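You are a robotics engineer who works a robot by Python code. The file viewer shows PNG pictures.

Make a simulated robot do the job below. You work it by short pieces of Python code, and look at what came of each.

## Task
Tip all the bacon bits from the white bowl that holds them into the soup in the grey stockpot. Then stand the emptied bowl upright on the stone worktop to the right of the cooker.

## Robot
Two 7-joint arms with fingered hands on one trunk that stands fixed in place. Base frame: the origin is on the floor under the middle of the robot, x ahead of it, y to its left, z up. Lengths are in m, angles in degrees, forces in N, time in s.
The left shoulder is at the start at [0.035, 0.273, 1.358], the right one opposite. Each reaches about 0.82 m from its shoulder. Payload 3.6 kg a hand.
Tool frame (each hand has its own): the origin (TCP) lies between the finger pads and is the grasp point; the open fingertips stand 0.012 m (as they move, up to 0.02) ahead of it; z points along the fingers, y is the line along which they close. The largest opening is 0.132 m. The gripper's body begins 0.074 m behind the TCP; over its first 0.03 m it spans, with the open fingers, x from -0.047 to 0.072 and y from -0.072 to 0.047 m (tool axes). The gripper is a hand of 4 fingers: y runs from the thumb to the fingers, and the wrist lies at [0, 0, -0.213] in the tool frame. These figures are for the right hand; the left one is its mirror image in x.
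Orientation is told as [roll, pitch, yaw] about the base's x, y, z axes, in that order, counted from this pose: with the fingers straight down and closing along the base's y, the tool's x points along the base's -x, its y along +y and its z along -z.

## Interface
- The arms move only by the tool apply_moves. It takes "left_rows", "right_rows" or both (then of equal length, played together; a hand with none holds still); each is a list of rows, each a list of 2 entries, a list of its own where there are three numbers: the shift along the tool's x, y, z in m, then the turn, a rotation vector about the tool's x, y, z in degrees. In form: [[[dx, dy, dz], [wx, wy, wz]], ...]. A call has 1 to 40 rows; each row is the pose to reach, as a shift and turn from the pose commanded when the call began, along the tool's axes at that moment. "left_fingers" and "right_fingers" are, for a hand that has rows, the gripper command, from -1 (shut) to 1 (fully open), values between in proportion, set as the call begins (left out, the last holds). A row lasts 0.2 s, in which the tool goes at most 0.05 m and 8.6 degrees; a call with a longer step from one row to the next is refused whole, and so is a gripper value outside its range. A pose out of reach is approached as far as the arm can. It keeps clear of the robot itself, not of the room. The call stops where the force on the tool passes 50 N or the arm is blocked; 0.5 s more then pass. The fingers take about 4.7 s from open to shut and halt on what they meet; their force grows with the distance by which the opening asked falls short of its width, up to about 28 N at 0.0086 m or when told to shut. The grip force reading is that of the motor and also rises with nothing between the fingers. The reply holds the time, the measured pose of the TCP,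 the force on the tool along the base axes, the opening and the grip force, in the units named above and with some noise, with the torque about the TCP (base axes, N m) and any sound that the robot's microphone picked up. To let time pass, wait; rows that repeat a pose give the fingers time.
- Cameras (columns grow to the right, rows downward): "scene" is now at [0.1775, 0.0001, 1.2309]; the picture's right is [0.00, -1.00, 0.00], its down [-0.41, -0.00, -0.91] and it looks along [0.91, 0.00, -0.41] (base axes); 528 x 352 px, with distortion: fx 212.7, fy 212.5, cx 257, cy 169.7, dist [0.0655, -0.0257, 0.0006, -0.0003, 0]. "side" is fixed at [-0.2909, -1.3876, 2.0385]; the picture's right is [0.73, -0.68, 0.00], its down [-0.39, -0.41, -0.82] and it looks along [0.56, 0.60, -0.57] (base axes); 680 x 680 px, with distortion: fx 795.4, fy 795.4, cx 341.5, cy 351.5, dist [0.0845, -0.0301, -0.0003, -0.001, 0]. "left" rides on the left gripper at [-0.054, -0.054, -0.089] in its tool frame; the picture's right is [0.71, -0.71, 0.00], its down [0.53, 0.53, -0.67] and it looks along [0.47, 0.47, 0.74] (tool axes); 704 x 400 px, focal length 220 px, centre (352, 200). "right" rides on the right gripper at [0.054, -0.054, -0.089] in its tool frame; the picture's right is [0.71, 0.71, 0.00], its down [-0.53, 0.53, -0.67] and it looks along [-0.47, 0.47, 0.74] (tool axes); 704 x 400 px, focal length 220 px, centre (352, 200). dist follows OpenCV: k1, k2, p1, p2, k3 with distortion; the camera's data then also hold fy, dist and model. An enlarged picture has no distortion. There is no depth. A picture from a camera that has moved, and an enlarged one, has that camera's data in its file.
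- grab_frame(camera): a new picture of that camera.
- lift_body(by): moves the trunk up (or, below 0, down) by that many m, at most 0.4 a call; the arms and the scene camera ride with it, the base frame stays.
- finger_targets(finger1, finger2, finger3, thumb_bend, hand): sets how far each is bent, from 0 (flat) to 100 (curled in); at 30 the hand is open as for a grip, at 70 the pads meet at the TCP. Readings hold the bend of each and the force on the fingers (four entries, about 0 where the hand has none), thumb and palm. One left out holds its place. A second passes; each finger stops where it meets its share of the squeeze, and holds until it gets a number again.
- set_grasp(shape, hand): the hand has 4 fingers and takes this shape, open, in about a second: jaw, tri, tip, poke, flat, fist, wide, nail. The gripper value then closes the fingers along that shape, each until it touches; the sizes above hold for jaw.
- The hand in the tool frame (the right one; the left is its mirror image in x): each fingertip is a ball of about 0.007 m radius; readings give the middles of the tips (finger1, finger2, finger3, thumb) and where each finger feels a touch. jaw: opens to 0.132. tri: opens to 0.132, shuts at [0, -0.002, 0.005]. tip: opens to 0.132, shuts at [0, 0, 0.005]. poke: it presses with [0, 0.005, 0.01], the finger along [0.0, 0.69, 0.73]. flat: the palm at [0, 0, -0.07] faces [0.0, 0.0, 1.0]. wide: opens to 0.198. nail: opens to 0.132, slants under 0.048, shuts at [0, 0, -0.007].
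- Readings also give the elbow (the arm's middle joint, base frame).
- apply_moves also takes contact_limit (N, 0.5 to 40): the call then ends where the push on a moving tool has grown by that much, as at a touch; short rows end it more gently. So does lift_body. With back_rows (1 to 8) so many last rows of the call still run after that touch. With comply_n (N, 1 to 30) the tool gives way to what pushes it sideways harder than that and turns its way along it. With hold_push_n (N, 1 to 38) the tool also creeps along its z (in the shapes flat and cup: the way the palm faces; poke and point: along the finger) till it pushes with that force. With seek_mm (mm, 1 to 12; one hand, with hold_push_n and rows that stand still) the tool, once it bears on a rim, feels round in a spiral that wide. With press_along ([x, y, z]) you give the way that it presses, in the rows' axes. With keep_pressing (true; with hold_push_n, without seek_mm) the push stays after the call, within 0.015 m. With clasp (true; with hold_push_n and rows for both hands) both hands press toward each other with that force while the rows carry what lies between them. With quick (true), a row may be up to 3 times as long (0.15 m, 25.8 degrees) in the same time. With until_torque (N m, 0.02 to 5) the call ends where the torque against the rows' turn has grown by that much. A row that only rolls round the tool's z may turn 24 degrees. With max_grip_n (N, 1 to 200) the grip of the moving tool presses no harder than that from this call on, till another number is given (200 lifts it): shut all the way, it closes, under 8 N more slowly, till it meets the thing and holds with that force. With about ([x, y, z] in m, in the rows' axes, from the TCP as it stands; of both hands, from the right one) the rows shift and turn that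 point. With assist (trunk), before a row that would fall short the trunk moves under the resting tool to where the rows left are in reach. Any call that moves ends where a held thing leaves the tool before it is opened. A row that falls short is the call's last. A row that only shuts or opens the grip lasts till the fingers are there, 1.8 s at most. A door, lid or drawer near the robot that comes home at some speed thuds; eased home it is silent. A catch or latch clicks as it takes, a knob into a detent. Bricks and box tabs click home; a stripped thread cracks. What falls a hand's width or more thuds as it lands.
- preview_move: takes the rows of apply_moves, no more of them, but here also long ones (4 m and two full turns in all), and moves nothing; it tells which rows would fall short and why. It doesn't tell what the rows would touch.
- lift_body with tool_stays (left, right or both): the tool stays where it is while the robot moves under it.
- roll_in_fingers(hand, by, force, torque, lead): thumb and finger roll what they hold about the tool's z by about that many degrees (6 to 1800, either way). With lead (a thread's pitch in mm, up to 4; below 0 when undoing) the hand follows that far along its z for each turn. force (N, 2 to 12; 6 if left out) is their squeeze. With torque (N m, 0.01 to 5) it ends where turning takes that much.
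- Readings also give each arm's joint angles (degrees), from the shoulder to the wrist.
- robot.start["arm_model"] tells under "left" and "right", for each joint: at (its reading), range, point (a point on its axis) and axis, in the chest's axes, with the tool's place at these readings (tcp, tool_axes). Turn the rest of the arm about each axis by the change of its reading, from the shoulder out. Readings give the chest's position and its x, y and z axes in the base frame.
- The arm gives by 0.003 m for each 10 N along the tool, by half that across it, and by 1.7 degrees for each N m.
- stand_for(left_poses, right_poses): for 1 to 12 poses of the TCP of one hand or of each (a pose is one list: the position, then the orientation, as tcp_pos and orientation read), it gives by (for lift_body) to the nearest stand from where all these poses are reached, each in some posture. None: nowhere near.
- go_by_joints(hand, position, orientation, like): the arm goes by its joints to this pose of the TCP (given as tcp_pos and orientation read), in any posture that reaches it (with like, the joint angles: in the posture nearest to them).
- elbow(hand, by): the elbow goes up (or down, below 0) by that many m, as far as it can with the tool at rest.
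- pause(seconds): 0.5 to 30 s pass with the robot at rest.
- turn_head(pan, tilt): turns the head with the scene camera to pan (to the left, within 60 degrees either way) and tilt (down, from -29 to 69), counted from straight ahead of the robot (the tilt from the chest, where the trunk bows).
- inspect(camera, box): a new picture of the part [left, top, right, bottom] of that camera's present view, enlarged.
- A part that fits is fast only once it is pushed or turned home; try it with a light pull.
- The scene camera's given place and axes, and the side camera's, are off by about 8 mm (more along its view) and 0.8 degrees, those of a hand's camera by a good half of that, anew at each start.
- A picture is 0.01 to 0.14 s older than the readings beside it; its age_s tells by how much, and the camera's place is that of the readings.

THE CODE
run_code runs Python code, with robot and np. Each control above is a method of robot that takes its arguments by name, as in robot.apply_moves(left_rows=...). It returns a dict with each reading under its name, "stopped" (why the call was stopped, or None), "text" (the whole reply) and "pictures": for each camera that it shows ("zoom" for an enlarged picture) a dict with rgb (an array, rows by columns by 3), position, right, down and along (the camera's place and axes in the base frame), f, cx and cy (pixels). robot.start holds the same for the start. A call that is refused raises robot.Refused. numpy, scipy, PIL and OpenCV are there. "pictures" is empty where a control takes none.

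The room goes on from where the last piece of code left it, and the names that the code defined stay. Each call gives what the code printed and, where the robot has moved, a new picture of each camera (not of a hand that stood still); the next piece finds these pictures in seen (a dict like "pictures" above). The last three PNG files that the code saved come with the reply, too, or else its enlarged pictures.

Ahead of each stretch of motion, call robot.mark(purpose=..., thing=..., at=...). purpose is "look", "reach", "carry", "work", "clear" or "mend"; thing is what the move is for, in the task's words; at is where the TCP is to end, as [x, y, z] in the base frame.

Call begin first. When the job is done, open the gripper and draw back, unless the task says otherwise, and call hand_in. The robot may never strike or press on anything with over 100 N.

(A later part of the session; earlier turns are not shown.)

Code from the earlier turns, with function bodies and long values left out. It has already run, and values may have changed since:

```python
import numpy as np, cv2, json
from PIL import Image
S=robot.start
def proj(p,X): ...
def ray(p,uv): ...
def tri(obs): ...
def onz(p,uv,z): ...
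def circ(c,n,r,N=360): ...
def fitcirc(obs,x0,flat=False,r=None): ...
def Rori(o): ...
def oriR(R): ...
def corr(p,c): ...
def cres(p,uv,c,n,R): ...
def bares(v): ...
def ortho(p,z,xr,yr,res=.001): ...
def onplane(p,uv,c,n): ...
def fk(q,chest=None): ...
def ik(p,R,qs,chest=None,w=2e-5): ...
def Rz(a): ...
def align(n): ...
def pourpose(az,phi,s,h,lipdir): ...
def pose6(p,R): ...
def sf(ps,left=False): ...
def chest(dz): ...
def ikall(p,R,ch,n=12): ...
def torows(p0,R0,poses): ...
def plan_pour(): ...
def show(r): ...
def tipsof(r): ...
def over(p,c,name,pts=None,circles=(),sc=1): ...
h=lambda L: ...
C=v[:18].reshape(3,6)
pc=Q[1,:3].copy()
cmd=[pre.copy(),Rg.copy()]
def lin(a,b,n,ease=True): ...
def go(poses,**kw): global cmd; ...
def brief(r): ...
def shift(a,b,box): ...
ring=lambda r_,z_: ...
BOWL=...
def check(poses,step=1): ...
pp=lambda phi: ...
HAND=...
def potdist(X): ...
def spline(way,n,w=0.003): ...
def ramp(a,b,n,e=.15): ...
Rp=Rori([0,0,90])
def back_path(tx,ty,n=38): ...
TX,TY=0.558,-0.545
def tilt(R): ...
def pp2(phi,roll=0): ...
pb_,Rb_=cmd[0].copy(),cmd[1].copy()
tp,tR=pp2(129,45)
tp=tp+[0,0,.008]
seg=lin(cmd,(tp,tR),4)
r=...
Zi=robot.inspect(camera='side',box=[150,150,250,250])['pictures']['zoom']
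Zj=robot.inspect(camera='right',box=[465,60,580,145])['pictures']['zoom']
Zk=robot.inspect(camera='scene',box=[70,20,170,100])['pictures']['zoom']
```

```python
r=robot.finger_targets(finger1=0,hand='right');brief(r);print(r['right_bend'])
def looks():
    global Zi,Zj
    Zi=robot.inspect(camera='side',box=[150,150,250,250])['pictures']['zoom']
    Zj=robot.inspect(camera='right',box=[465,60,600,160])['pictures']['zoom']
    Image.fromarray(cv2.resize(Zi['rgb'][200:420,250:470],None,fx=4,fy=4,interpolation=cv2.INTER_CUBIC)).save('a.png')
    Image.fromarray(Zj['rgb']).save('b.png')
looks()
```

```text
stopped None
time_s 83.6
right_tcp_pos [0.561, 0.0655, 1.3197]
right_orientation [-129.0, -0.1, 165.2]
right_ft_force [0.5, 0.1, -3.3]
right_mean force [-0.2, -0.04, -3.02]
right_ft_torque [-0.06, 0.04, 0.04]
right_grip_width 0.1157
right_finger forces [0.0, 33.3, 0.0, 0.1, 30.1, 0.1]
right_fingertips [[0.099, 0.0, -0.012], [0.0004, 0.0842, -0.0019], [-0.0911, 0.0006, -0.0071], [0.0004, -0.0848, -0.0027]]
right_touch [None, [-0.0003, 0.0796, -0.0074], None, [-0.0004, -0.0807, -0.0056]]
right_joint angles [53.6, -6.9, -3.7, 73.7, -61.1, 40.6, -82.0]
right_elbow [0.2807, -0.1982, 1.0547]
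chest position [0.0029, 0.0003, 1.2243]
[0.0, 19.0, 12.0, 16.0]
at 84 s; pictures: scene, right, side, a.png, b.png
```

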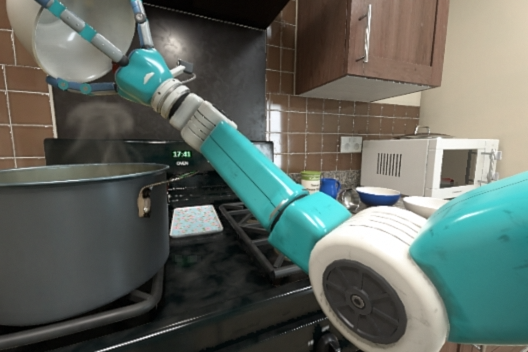

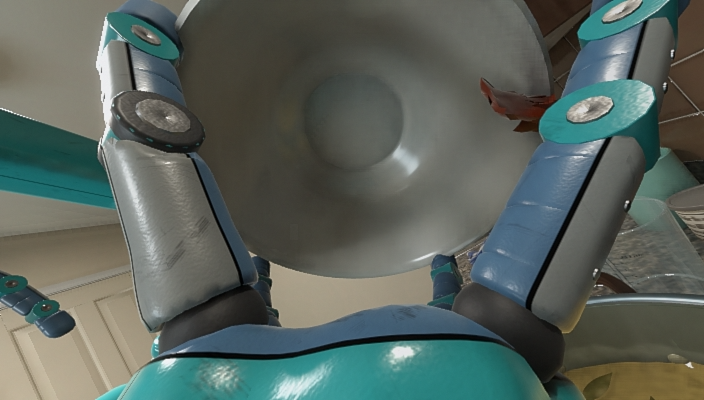

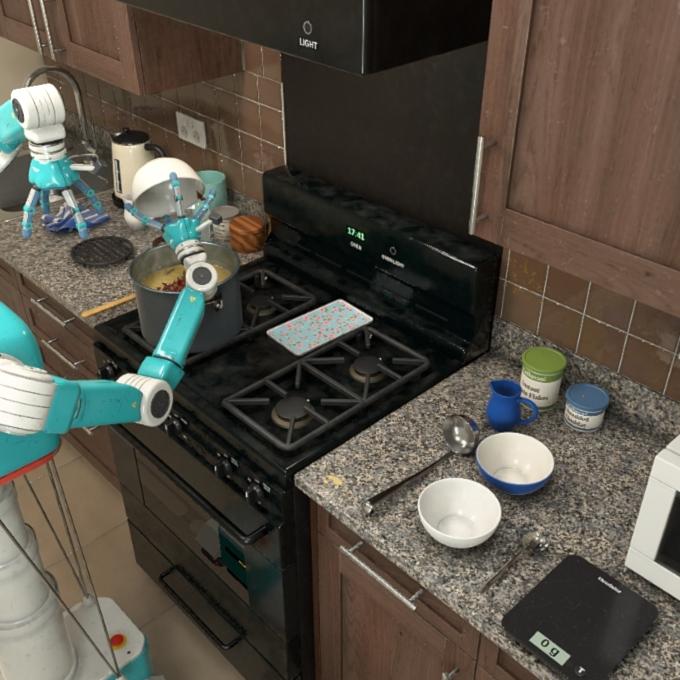

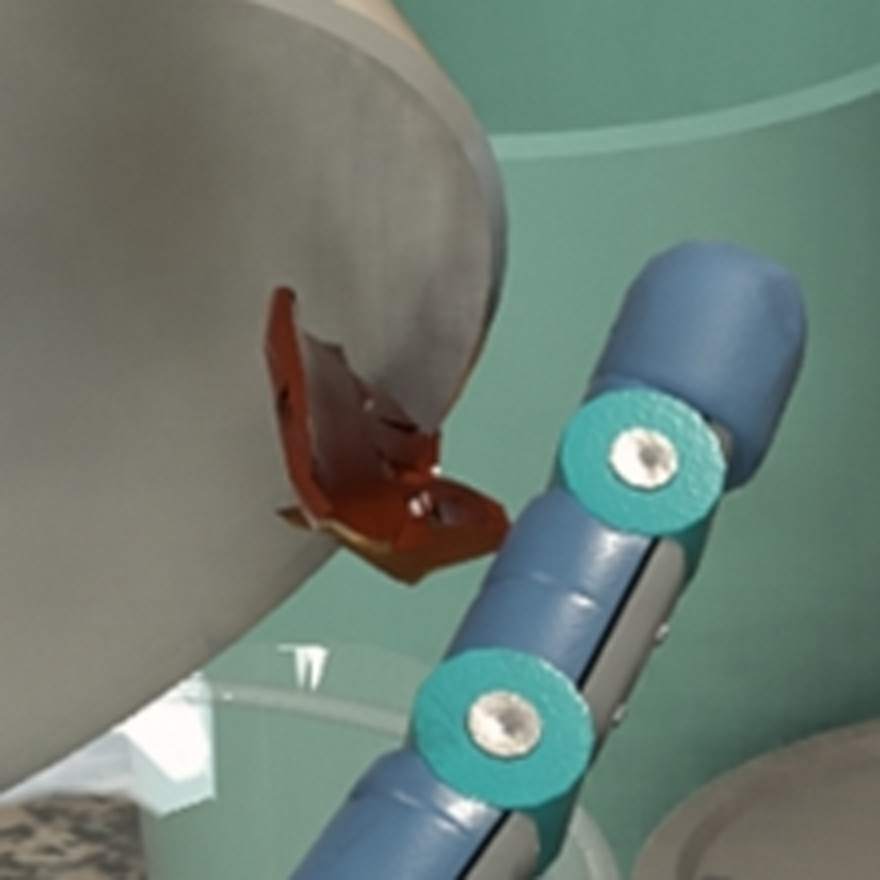

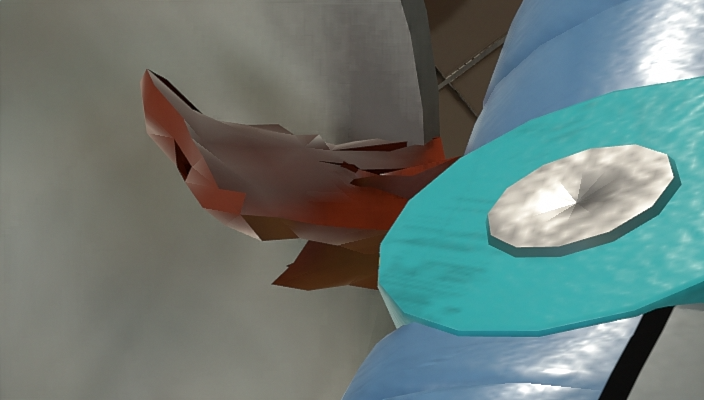

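```python
r_open=r;Zi_open,Zj_open=Zi,Zj
r=robot.finger_targets(finger1=12,hand='right');print(r['right_bend'],r['right_finger forces'],r['right_fingertips'])
r=robot.finger_targets(finger1=35,finger3=35,hand='right');brief(r);print(r['right_bend'])
looks()
```

```text
[12.0, 19.0, 12.0, 16.0] [0.1, 33.4, 0.0, 0.0, 30.3, 0.0] [[0.0911, -0.0006, -0.0057], [0.0004, 0.0842, -0.0019], [-0.0911, 0.0006, -0.0071], [0.0004, -0.0848, -0.0027]]
stopped None
time_s 85.5
right_tcp_pos [0.561, 0.0654, 1.3197]
right_orientation [-129.0, -0.1, 165.2]
right_ft_force [-0.1, -0.8, -3.6]
right_mean force [0.12, -0.02, -3.41]
right_ft_torque [-0.08, -0.02, 0.03]
right_grip_width 0.1074
right_finger forces [8.2, 32.6, 8.8, 0.0, 30.4, 0.0]
right_fingertips [[0.089, -0.001, -0.0034], [0.0004, 0.0842, -0.0019], [-0.0871, 0.0, -0.0027], [0.0004, -0.0848, -0.0027]]
right_touch [[0.0825, -0.0008, -0.005], [-0.0001, 0.0796, -0.0067], [-0.0811, -0.0001, -0.0081], [-0.0004, -0.0815, -0.0067]]
right_joint angles [53.6, -6.9, -3.7, 73.7, -61.1, 40.6, -82.0]
right_elbow [0.2807, -0.1982, 1.0547]
chest position [0.0029, 0.0003, 1.2243]
[15.0, 19.0, 16.0, 16.0]
at 86 s; pictures: scene, right, side, a.png, b.png
```

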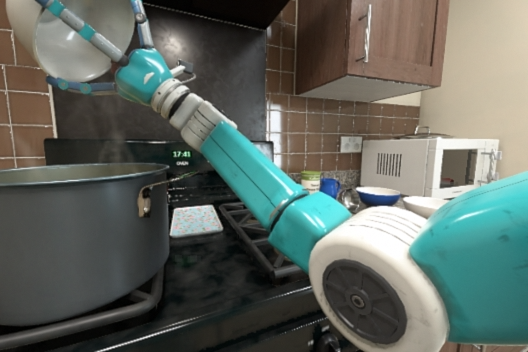

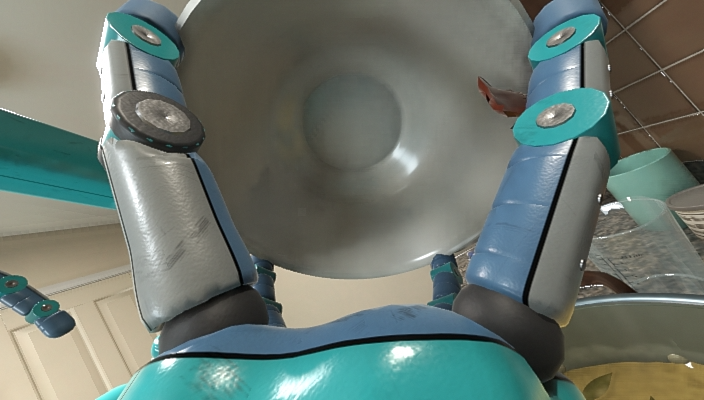

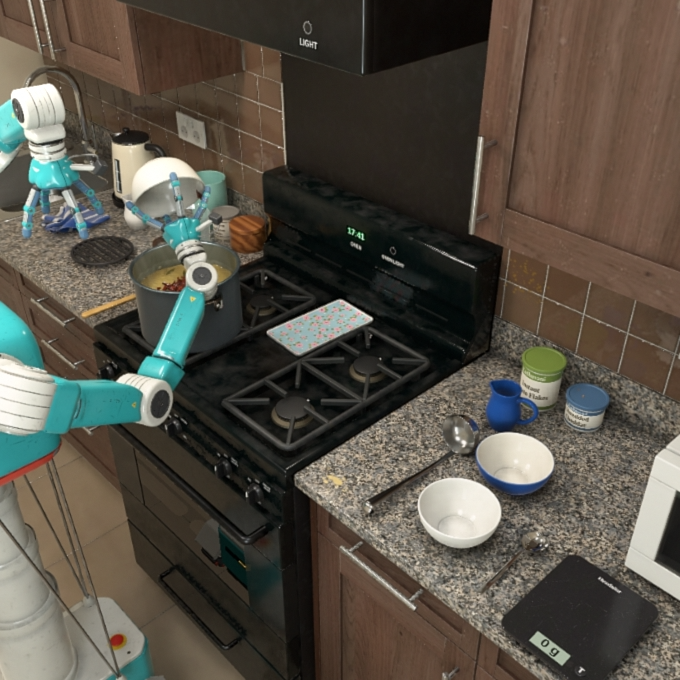

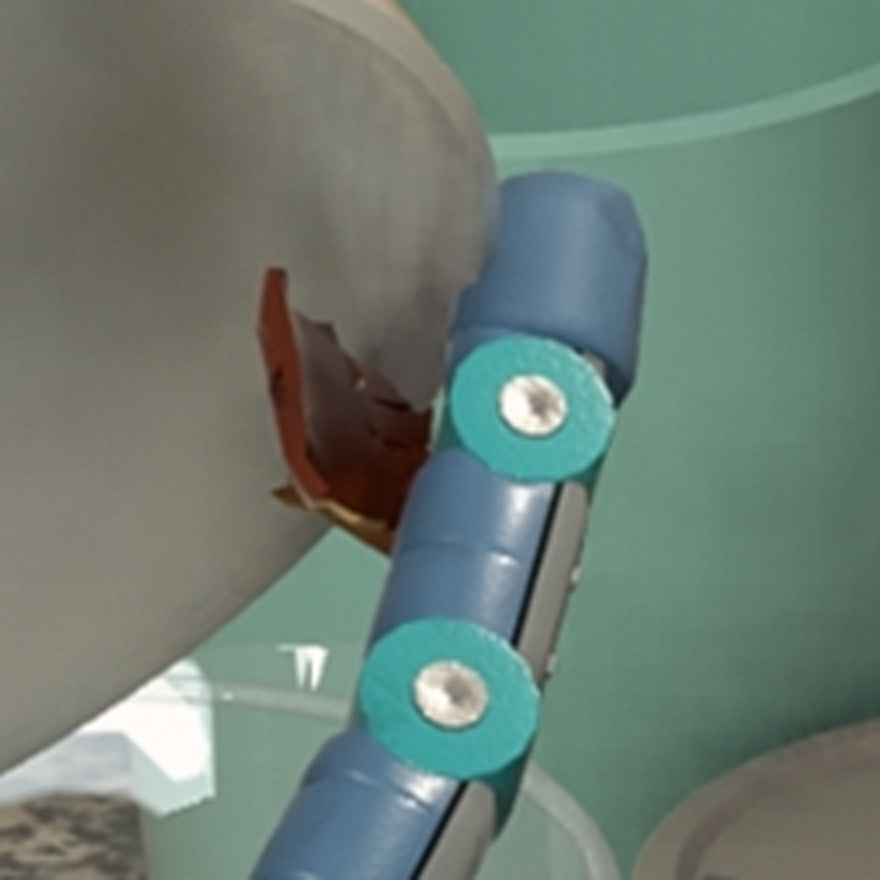

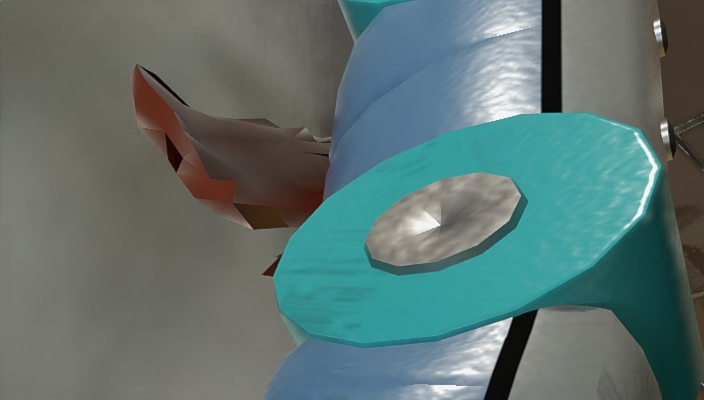

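```python
p,R=np.array(r_open['right_tcp_pos']),Rori(r_open['right_orientation'])
for a,b in (((283,290),(147,70)),((278,514),(273,284)),((438,432),(440,138))):
    X,e=tri([(corr(Zi_open,C[1]),(250+a[0]/4,200+a[1]/4)),(corr(Zj_open,C[2]),b)]);print((R.T@(X-p)).round(4),e)
Rp2=Rori([0,0,101])
def rolled(pr,a):return pr[0],pr[1]@Rz(-a)
bp=spline([tuple(cmd),rolled(pourpose(-113,85,0.025,0.095,(1,1)),36),(np.array([0.56,-0.06,1.26]),pourpose(-125,48,0,0,(1,1))[1]@Rz(-32)),(np.array([0.545,-0.24,1.195]),align(np.array([-.33,-.17,.9286]))@Rp@Rz(-27)),(np.array([0.535,-0.46,1.08]),align(np.array([-.1,0,.995]))@Rp@Rz(-16)),(np.array([TX,TY,1.002]),Rp2)],40,w=.005)
check(bp,3)
pv=robot.preview_move(right_rows=torows(*cmd,bp[1::2]+[(np.array([TX,TY,0.98]),Rp2)]))['text'];print(pv)
if pv.startswith('every') and min(min(potdist(p+BOWL@R.T)-.02,potdist(p+HAND@R.T)) for p,R in bp)>0.008:
    robot.mark(purpose='mend',thing='stand the white bowl down to free the bacon bit caught on its rim',at=[TX,TY,0.988])
    r=go(bp);brief(r)
    if not r['stopped']:
        r=go(lin(cmd,(np.array([TX,TY,0.978]),Rp2),10,ease=False),contact_limit=2.5);brief(r)
robot.inspect(camera='side',box=[310,380,430,500]);
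```

```text
[ 0.062  -0.0085 -0.007 ] [np.float64(0.0002), np.float64(0.0002)]
[ 0.0599  0.0067 -0.0188] [np.float64(0.0), np.float64(0.0)]
[ 0.0747  0.0077 -0.0139] [np.float64(0.0008), np.float64(0.0008)]
0 [0.561 0.066 1.319] tilt 129 lip [ 0.025 -0.02   0.151] bowl 0.150 hand 0.016 step 0.001 0.4
3 [0.57  0.075 1.316] tilt 122 lip [ 0.03  -0.017  0.144] bowl 0.146 hand 0.032 step 0.006 3.1
6 [0.584 0.086 1.307] tilt 109 lip [ 0.038 -0.019  0.129] bowl 0.140 hand 0.070 step 0.007 5.4
9 [0.595 0.091 1.295] tilt 90 lip [ 0.037 -0.035  0.113] bowl 0.132 hand 0.122 step 0.005 6.5
12 [0.589 0.067 1.282] tilt 72 lip [ 0.017 -0.077  0.105] bowl 0.106 hand 0.094 step 0.017 6.0
15 [ 0.569 -0.011  1.27 ] tilt 57 lip [-0.017 -0.171  0.101] bowl 0.076 hand 0.075 step 0.030 5.5
18 [ 0.557 -0.088  1.252] tilt 43 lip [-0.043 -0.257  0.096] bowl 0.055 hand 0.096 step 0.025 5.1
21 [ 0.55  -0.165  1.225] tilt 30 lip [-0.063 -0.339  0.084] bowl 0.053 hand 0.119 step 0.028 4.8
24 [ 0.545 -0.247  1.192] tilt 21 lip [-0.079 -0.421  0.064] bowl 0.099 hand 0.117 step 0.030 3.3
27 [ 0.539 -0.337  1.151] tilt 14 lip [-0.091 -0.509  0.032] bowl 0.173 hand 0.172 step 0.034 2.9
30 [ 0.535 -0.427  1.102] tilt 8 lip [-0.101 -0.597 -0.011] bowl 0.258 hand 0.253 step 0.034 2.5
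33 [ 0.54  -0.496  1.051] tilt 3 lip [-0.1   -0.663 -0.058] bowl 0.325 hand 0.317 step 0.025 1.6
36 [ 0.553 -0.533  1.015] tilt 1 lip [-0.089 -0.698 -0.093] bowl 0.364 hand 0.355 step 0.014 0.9
39 [ 0.558 -0.545  1.002] tilt 0 lip [-0.085 -0.71  -0.105] bowl 0.378 hand 0.368 step 0.002 0.1
every row is in reach
right fingertips at the last pose, as now bent (base frame): [[0.575, -0.631, 0.983], [0.475, -0.561, 0.982], [0.541, -0.46, 0.983], [0.641, -0.529, 0.982]]
stopped None
time_s 94.0
right_tcp_pos [0.5576, -0.5451, 1.003]
right_orientation [0.0, 0.2, 101.1]
right_ft_force [0.1, 0.9, -3.4]
right_ft_torque [0.03, -0.01, -0.01]
right_grip_width 0.1067
right_finger forces [7.1, 30.3, 9.0, 0.0, 29.8, 0.1]
right_fingertips [[0.0868, -0.0001, -0.0029], [0.0004, 0.0842, -0.0019], [-0.0871, 0.0, -0.0027], [0.0004, -0.0848, -0.0027]]
right_touch [[0.0822, -0.0014, -0.0032], [-0.0005, 0.0796, -0.0061], [-0.0809, -0.0012, -0.0084], [0.0002, -0.0813, -0.0047]]
right_joint angles [68.6, 61.3, -60.7, 43.5, -93.6, 88.9, -15.6]
right_elbow [0.2711, -0.4937, 1.2216]
chest position [0.003, -0.0001, 1.2248]
stopped stopped in row 9 (right hand): the force on the tool changed by as much as was asked; the commanded pose now lies on the row's line, as far along as the tool got
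time_s 96.4
right_tcp_pos [0.5581, -0.5451, 0.9879]
right_orientation [-0.1, 0.4, 101.0]
right_ft_force [0.3, 0.3, -2.5]
right_ft_torque [-0.03, 0.02, -0.04]
right_grip_width 0.1066
right_finger forces [7.1, 30.3, 8.9, 0.1, 29.8, 0.0]
right_fingertips [[0.0868, -0.0001, -0.0029], [0.0004, 0.0842, -0.0019], [-0.0871, 0.0, -0.0027], [0.0004, -0.0848, -0.0027]]
right_touch [[0.0818, -0.001, -0.003], [-0.0008, 0.0786, -0.0058], [-0.081, -0.0006, -0.0082], [0.0006, -0.0813, -0.0043]]
right_joint angles [67.3, 60.6, -60.9, 43.0, -93.7, 87.3, -15.8]
right_elbow [0.272, -0.4876, 1.2169]
chest position [0.0028, -0.0001, 1.2248]
at 96 s; pictures: scene, right, side, 198_zoom.png
```

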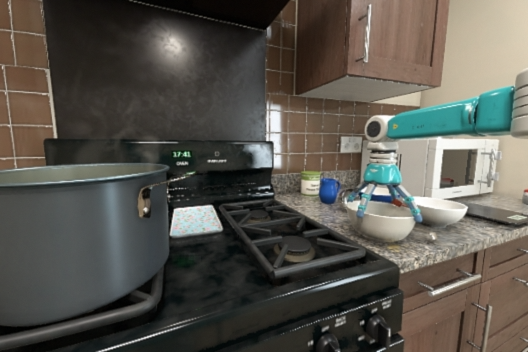

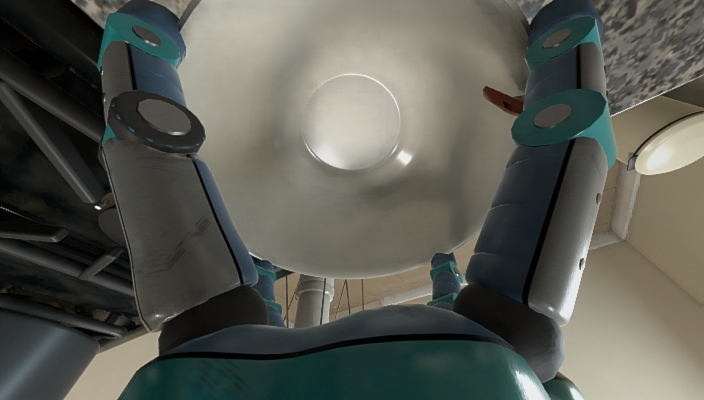

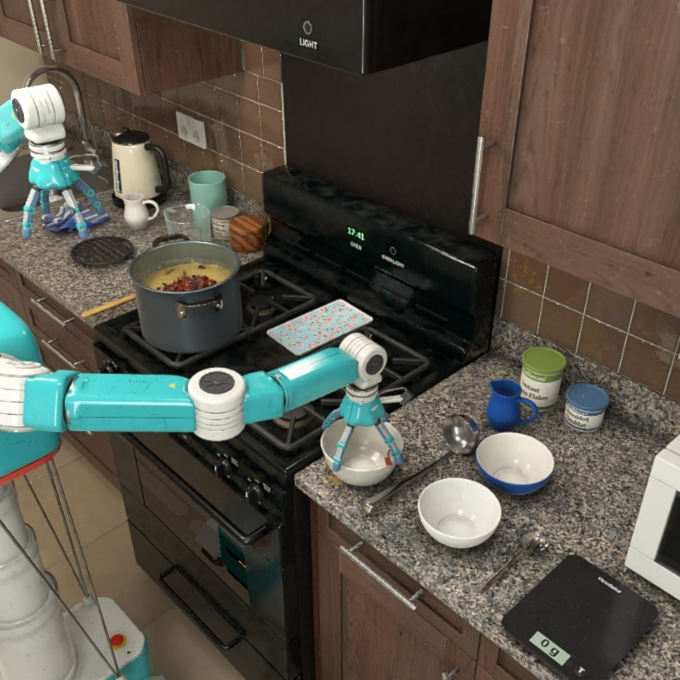

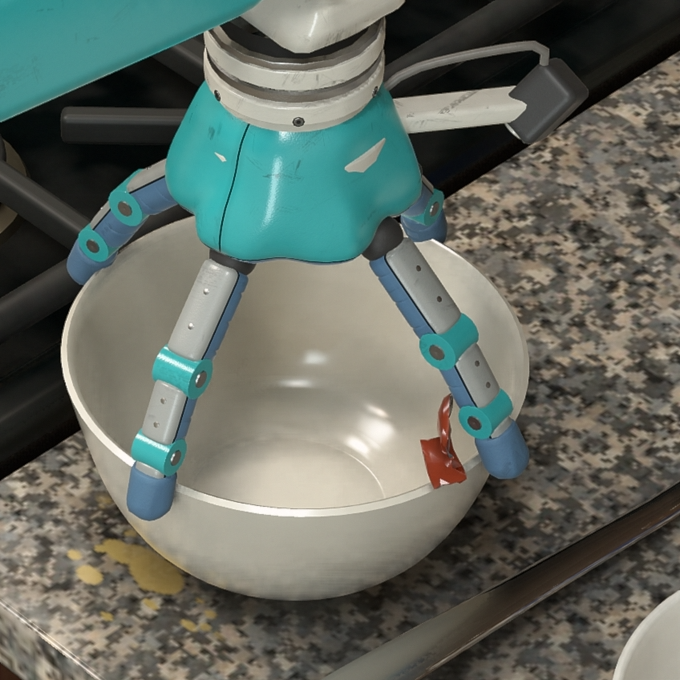

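```python
r=robot.set_grasp(shape='wide',hand='right');brief(r);r_set=r
Ya=robot.inspect(camera='side',box=[310,385,425,500])['pictures']['zoom']
Yb=robot.inspect(camera='scene',box=[335,165,435,250])['pictures']['zoom']
Yc=robot.grab_frame(camera='right')['pictures']['right']
Yd=robot.inspect(camera='right',box=[465,60,600,160])['pictures']['zoom']
c0=np.array([TX,TY,0.994])
over(Ya,C[1],'a.png',tipsof(r),[(c0,[0,0,1],.0814)],2);over(Yb,C[0],'b.png',tipsof(r),[(c0,[0,0,1],.0814)],2);over(Yd,C[2],'c.png',None,[(c0,[0,0,1],.0814)],1)
```

```text
stopped None
time_s 97.3
right_tcp_pos [0.5582, -0.545, 0.9874]
right_orientation [-0.1, 0.4, 101.0]
right_ft_force [-0.1, -0.2, 0.4]
right_ft_torque [0.01, -0.03, 0.03]
right_grip_width 0.1799
right_finger forces [0.1, 0.0, 0.1, 0.1, 0.0, 0.0]
right_fingertips [[0.0959, 0.0003, -0.0096], [-0.0008, 0.0956, -0.0092], [-0.0967, 0.0004, -0.0094], [0.0004, -0.0952, -0.0103]]
right_joint angles [67.3, 60.6, -60.9, 42.9, -93.7, 87.2, -15.9]
right_elbow [0.272, -0.4876, 1.2169]
chest position [0.0026, 0.0001, 1.2248]
a.png [[549.2, 440.2], [135.1, 489.1], [72.5, 222.1], [461.0, 178.1]]
b.png [[318.6, 149.3], [419.2, 215.1], [155.1, 199.3], [111.9, 138.6]]
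at 97 s; pictures: scene, right, side, a.png, b.png, c.png
```

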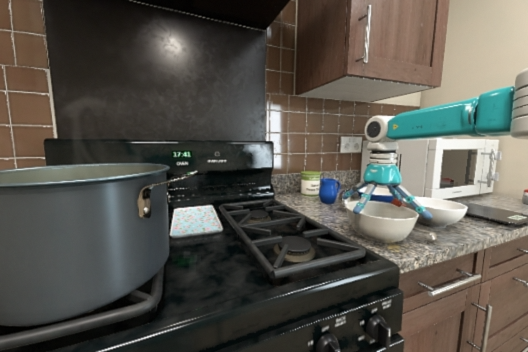

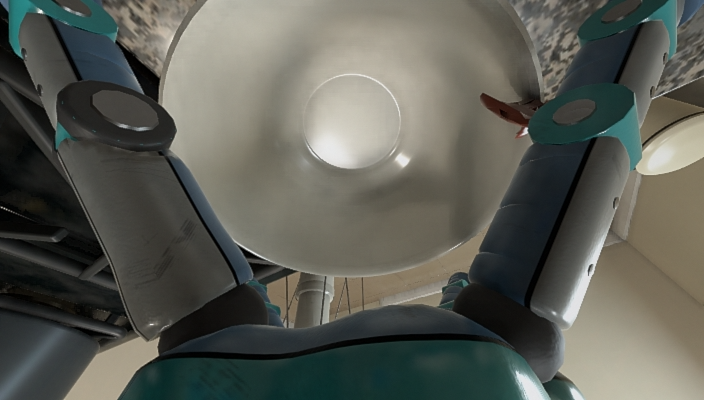

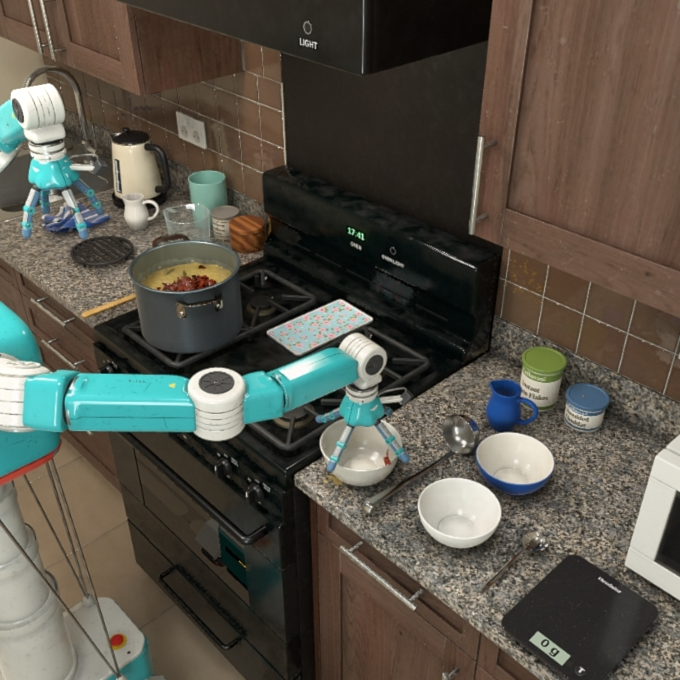

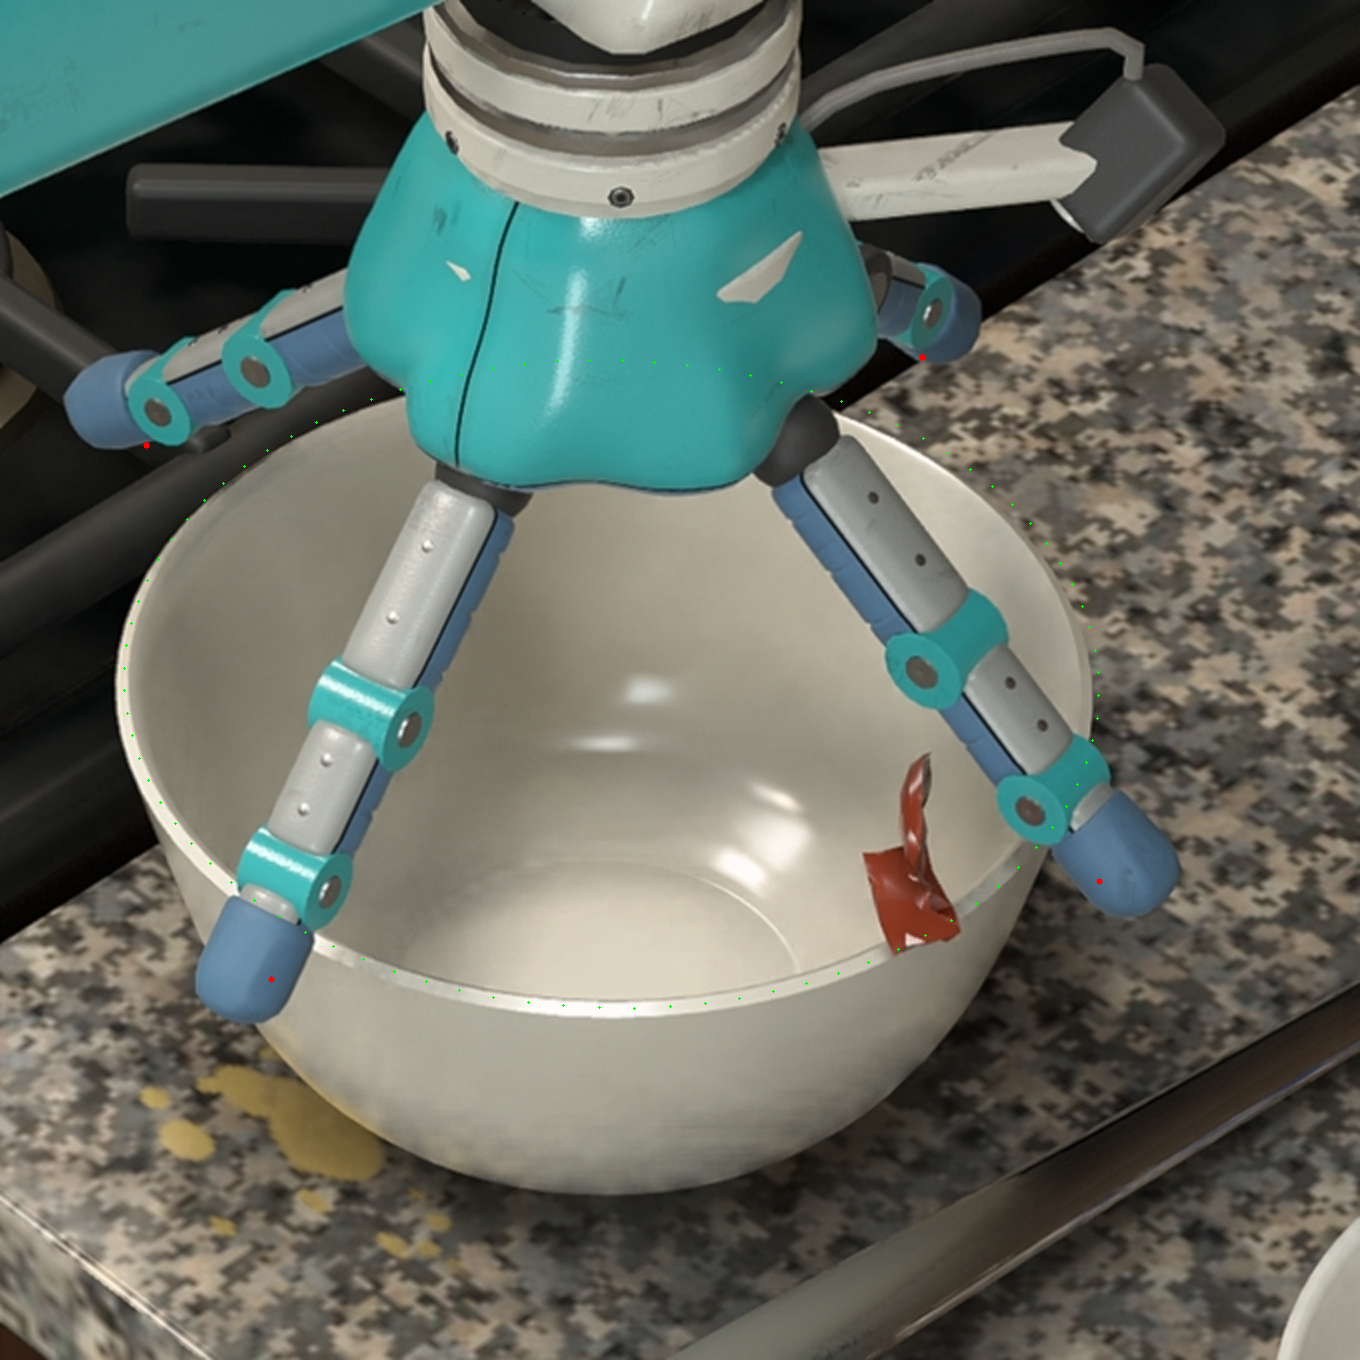

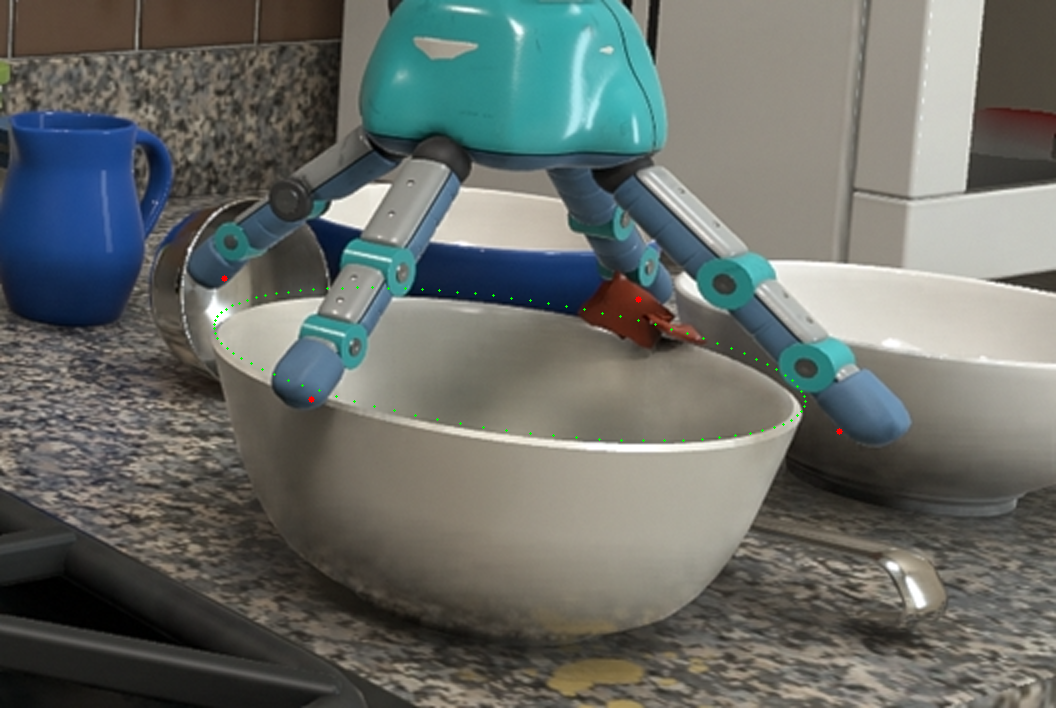

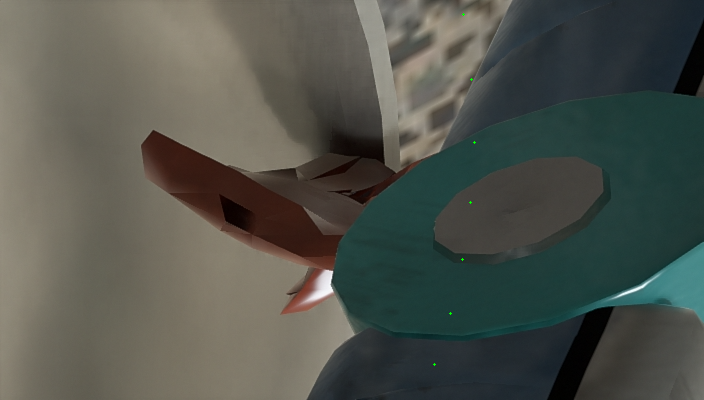

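```python
oa=h([(116,685),(135,585),(200,503),(300,435),(400,398),(860,420),(960,475),(1050,565),(1093,690),(1030,860),(850,980),(740,1008),(620,1018),(480,1003),(360,966),(200,865),(140,780)])
ob=h([(214,333),(240,309),(310,297),(450,298),(560,311),(740,357),(790,385),(803,412),(770,440),(680,452),(560,449),(440,434),(350,413),(250,372)])
xs,e=fitcirc([(corr(Ya,C[1]),oa),(corr(Yb,C[0]),ob)],np.array([TX,TY,.992,0,0,.0814]),flat=True);print(xs,e)
c0=xs[:3].copy()
for a,b in (((928,756),(581,311)),((895,952),(702,340))):
    X,e=tri([(corr(Ya,C[1]),h([a])[0]),(corr(Yb,C[0]),h([b])[0])]);print((X-c0).round(4),e)
X,e=tri([(corr(Ya,C[1]),h([(928,756)])[0]),(corr(Yd,C[2]),(150,135))]);print((X-c0).round(4),e)
X,e=tri([(corr(Ya,C[1]),h([(864,855)])[0]),(corr(Yd,C[2]),(282,313))]);print((X-c0).round(4),e)
print((onz(corr(Ya,C[1]),h([(895,952),(958,932),(930,900),(864,855)]),c0[2]+.002)-c0).round(4))
print((onz(corr(Yd,C[2]),[(392,165),(365,0)],c0[2])-c0).round(4))
print((onz(corr(Yb,C[0]),h([(650,335)]),c0[2])-c0).round(4))
```

```text
[ 0.55747774 -0.54396628  0.99137868  0.          0.          0.0816871 ] 0.6558605339330504
[ 0.0151 -0.0592  0.0089] [np.float64(0.0026), np.float64(0.0026)]
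[-0.0138 -0.0808  0.002 ] [np.float64(0.0001), np.float64(0.0001)]
[ 0.0174 -0.0579  0.0099] [np.float64(0.0), np.float64(0.0)]
[-0.0057 -0.0652  0.0076] [np.float64(0.0004), np.float64(0.0004)]
[[-0.0139 -0.0809  0.002 ]
 [-0.0031 -0.0847  0.002 ]
 [-0.0009 -0.0763  0.002 ]
 [-0.001  -0.0614  0.002 ]]
[[-0.0025 -0.0779  0.    ]
 [ 0.0129 -0.0772  0.    ]]
[[ 0.0015 -0.0777  0.    ]]
at 97 s; pictures: none, as the robot has not moved
```

```python
cmd=[np.array([TX,TY,r_set['right_tcp_pos'][2]]),Rp2.copy()]
tgt=(np.array([c0[0],c0[1],c0[2]+.0125]),Rori([0,0,88.5]))
robot.mark(purpose='mend',thing='sweep the caught bacon bit off the rim into the white bowl',at=tgt[0].round(3).tolist())
r=go(lin(cmd,tgt,4));brief(r)
if not r['stopped'] and abs(r['right_tcp_pos'][2]-tgt[0][2])<.002:
    r=robot.finger_targets(finger1=39,hand='right');brief(r)
robot.inspect(camera='side',box=[310,380,425,500]);robot.inspect(camera='scene',box=[335,165,435,250]);
```

```text
stopped None
time_s 98.9
right_tcp_pos [0.5574, -0.5439, 1.0031]
right_orientation [0.0, 0.0, 88.4]
right_ft_force [0.5, 0.4, 0.6]
right_ft_torque [0.0, 0.0, 0.0]
right_grip_width 0.1959
right_finger forces [0.1, 0.0, 0.1, 0.0, 0.0, 0.1]
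right_fingertips [[0.1046, 0.0002, -0.017], [0.0003, 0.1029, -0.0159], [-0.1019, 0.0, -0.0147], [-0.0007, -0.1044, -0.018]]
right_joint angles [68.8, 61.1, -60.6, 42.8, -93.4, 89.3, -3.4]
right_elbow [0.2713, -0.4902, 1.2255]
chest position [0.0026, 0.0002, 1.2248]
stopped None
time_s 100.2
right_tcp_pos [0.5572, -0.5439, 1.0032]
right_orientation [0.0, 0.0, 88.4]
right_ft_force [0.8, -0.3, -0.5]
right_mean force [0.11, 0.11, 0.24]
right_ft_torque [-0.01, 0.0, -0.02]
right_grip_width 0.1184
right_finger forces [0.0, 0.0, 0.0, 0.1, 0.1, 0.0]
right_fingertips [[0.0804, -0.0003, 0.002], [0.0005, 0.103, -0.016], [-0.1019, 0.0, -0.0147], [0.0005, -0.1051, -0.0193]]
right_joint angles [68.8, 61.1, -60.6, 42.8, -93.4, 89.3, -3.4]
right_elbow [0.2713, -0.4902, 1.2255]
chest position [0.0025, 0.0001, 1.2248]
at 101 s; pictures: scene, right, side, 208_zoom.png, 209_zoom.png
```

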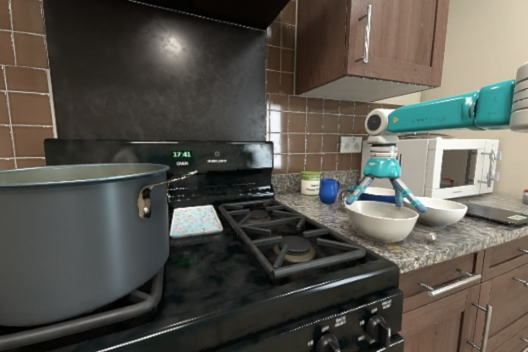

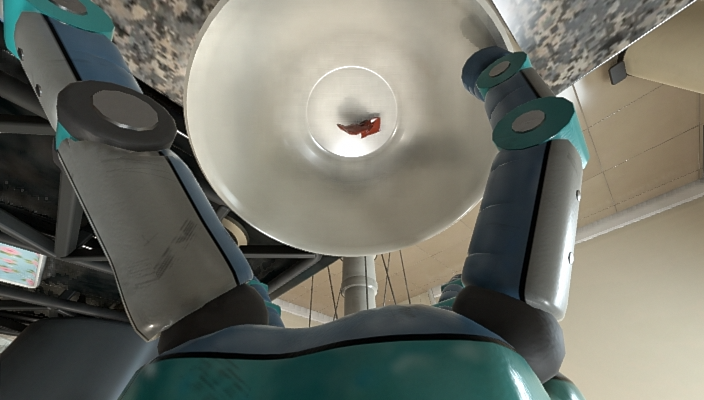

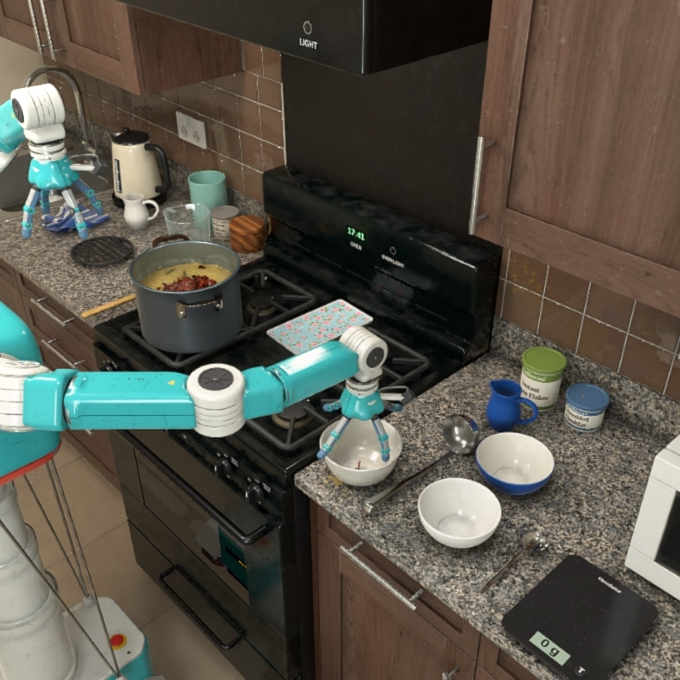

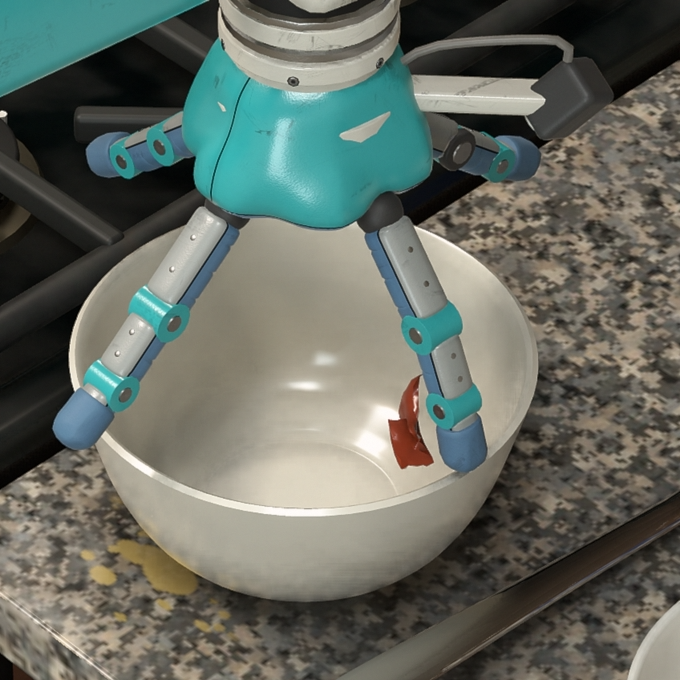

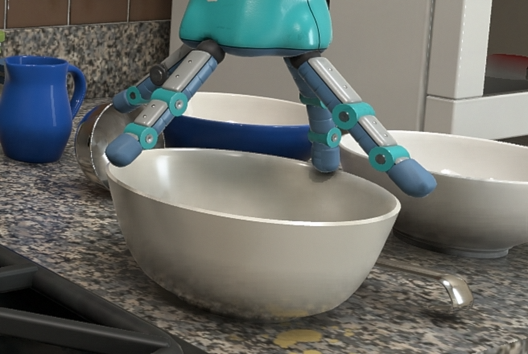

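```python
robot.mark(purpose='mend',thing='grip the white bowl again to tip out the last bacon bit',at=[round(c0[0],3),round(c0[1],3),round(c0[2]-.0105,3)])
r=robot.set_grasp(shape='wide',hand='right');brief(r)
Ya2=robot.inspect(camera='side',box=[310,385,425,500])['pictures']['zoom']
Yb2=robot.inspect(camera='scene',box=[335,165,435,250])['pictures']['zoom']
print(shift(Ya['rgb'],Ya2['rgb'],(170,470,420,610)),shift(Ya['rgb'],Ya2['rgb'],(50,270,110,360)),shift(Yb['rgb'],Yb2['rgb'],(110,220,400,325)))
over(Ya2,C[1],'a.png',None,[(c0,[0,0,1],.0817)],1)
```

```text
stopped None
time_s 102.1
right_tcp_pos [0.5572, -0.5438, 1.0032]
right_orientation [0.0, 0.0, 88.4]
right_ft_force [-0.5, -0.4, 0.9]
right_ft_torque [0.0, 0.0, -0.02]
right_grip_width 0.193
right_finger forces [0.1, 0.1, 0.0, 0.0, 0.1, 0.0]
right_fingertips [[0.1037, 0.0007, -0.0179], [0.0004, 0.1026, -0.0152], [-0.1019, 0.0, -0.0147], [-0.0001, -0.1023, -0.0155]]
right_joint angles [68.8, 61.1, -60.6, 42.8, -93.4, 89.3, -3.4]
right_elbow [0.2713, -0.4902, 1.2255]
chest position [0.0026, 0.0001, 1.2248]
(0.937, array([0.39, 0.21], dtype=float32)) (0.951, array([ 0.05, -0.32], dtype=float32)) (0.996, array([-0.06, -0.11], dtype=float32))
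at 102 s; pictures: scene, right, side, a.png
```

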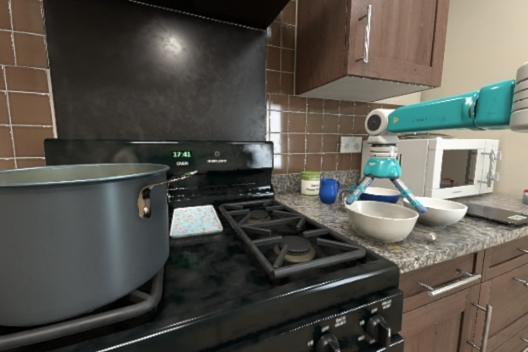

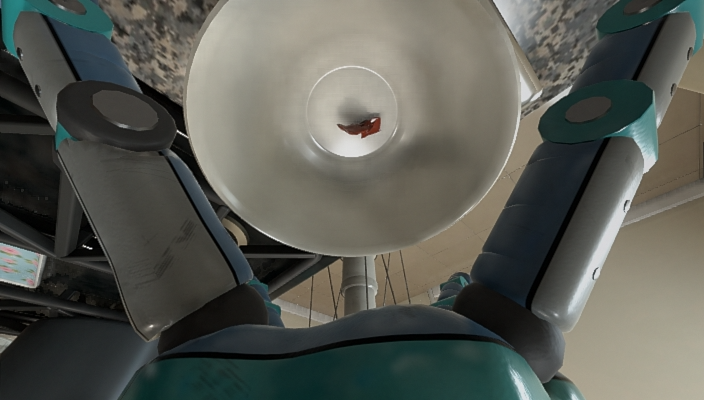

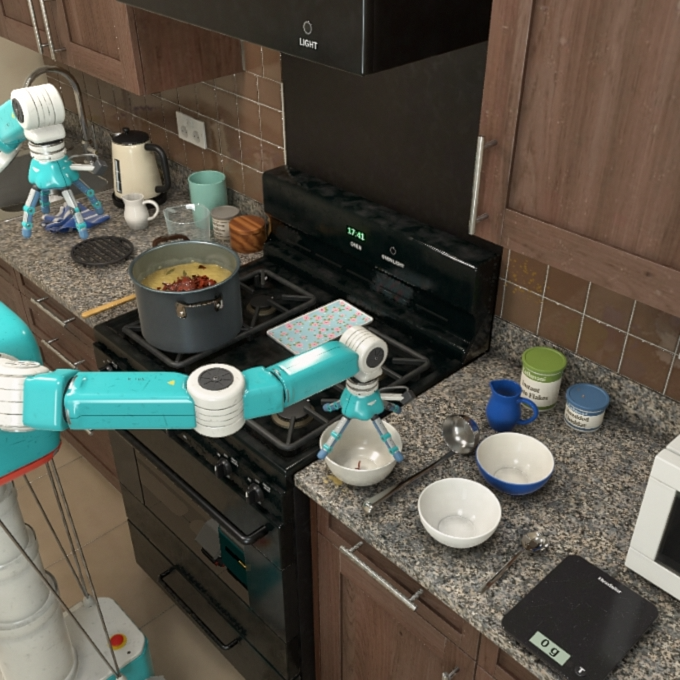

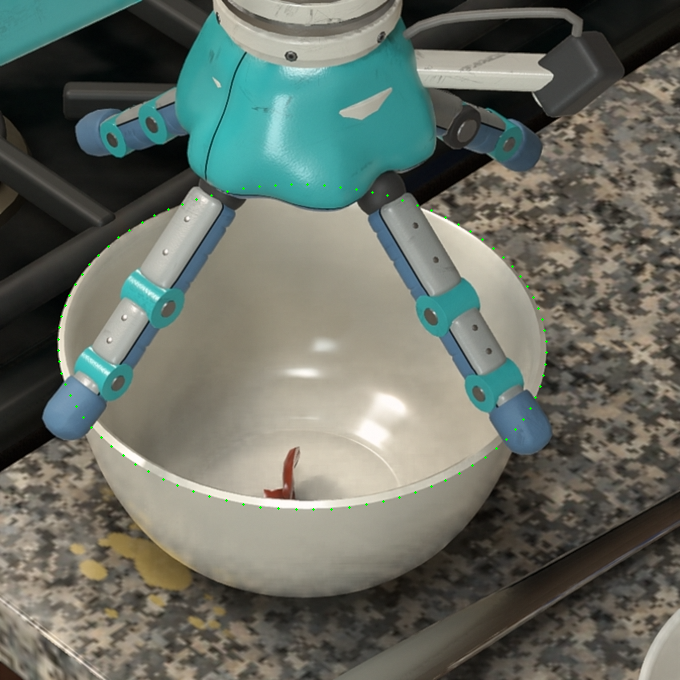

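```python
g2=(np.array([c0[0],c0[1],c0[2]-.0105]),Rori([0,0,90]))
r=go(lin(cmd,g2,4));print(r['stopped'],r['right_tcp_pos'],r['right_finger forces'])
if not r['stopped'] and max(r['right_finger forces'])<1:
    r=go([tuple(cmd)]*3,right_fingers=-1);brief(r)
    if not r['stopped'] and min(np.array(r['right_finger forces'])[[0,1,2,4]])>18:
        r=go(lin(cmd,(g2[0]+[0,0,.02],g2[1]),4));brief(r)
```

```text
None [0.5572, -0.5434, 0.9798] [0.0, 0.0, 0.0, 0.1, 0.0, 0.1]
stopped None
time_s 106.2
right_tcp_pos [0.5597, -0.5416, 0.9881]
right_orientation [0.0, -0.3, 89.9]
right_ft_force [6.5, 1.4, 13.3]
right_mean force [1.25, 0.18, 4.76]
right_ft_torque [0.17, 0.31, -0.05]
right_grip_width 0.1322
right_finger forces [19.8, 0.1, 15.5, 0.1, 20.4, 0.0]
right_fingertips [[0.0851, 0.0002, -0.0012], [0.0, 0.0493, 0.0102], [-0.0837, 0.0003, 0.0003], [-0.0001, -0.0649, 0.0059]]
right_touch [[0.0787, -0.0004, -0.0057], None, [-0.0787, 0.001, -0.0051], [0.0006, -0.0627, -0.0076]]
right_joint angles [67.9, 59.6, -60.8, 41.0, -93.4, 87.7, -5.6]
right_elbow [0.2729, -0.4858, 1.216]
chest position [0.0037, 0.0011, 1.2257]
at 106 s; pictures: scene, right, side
```

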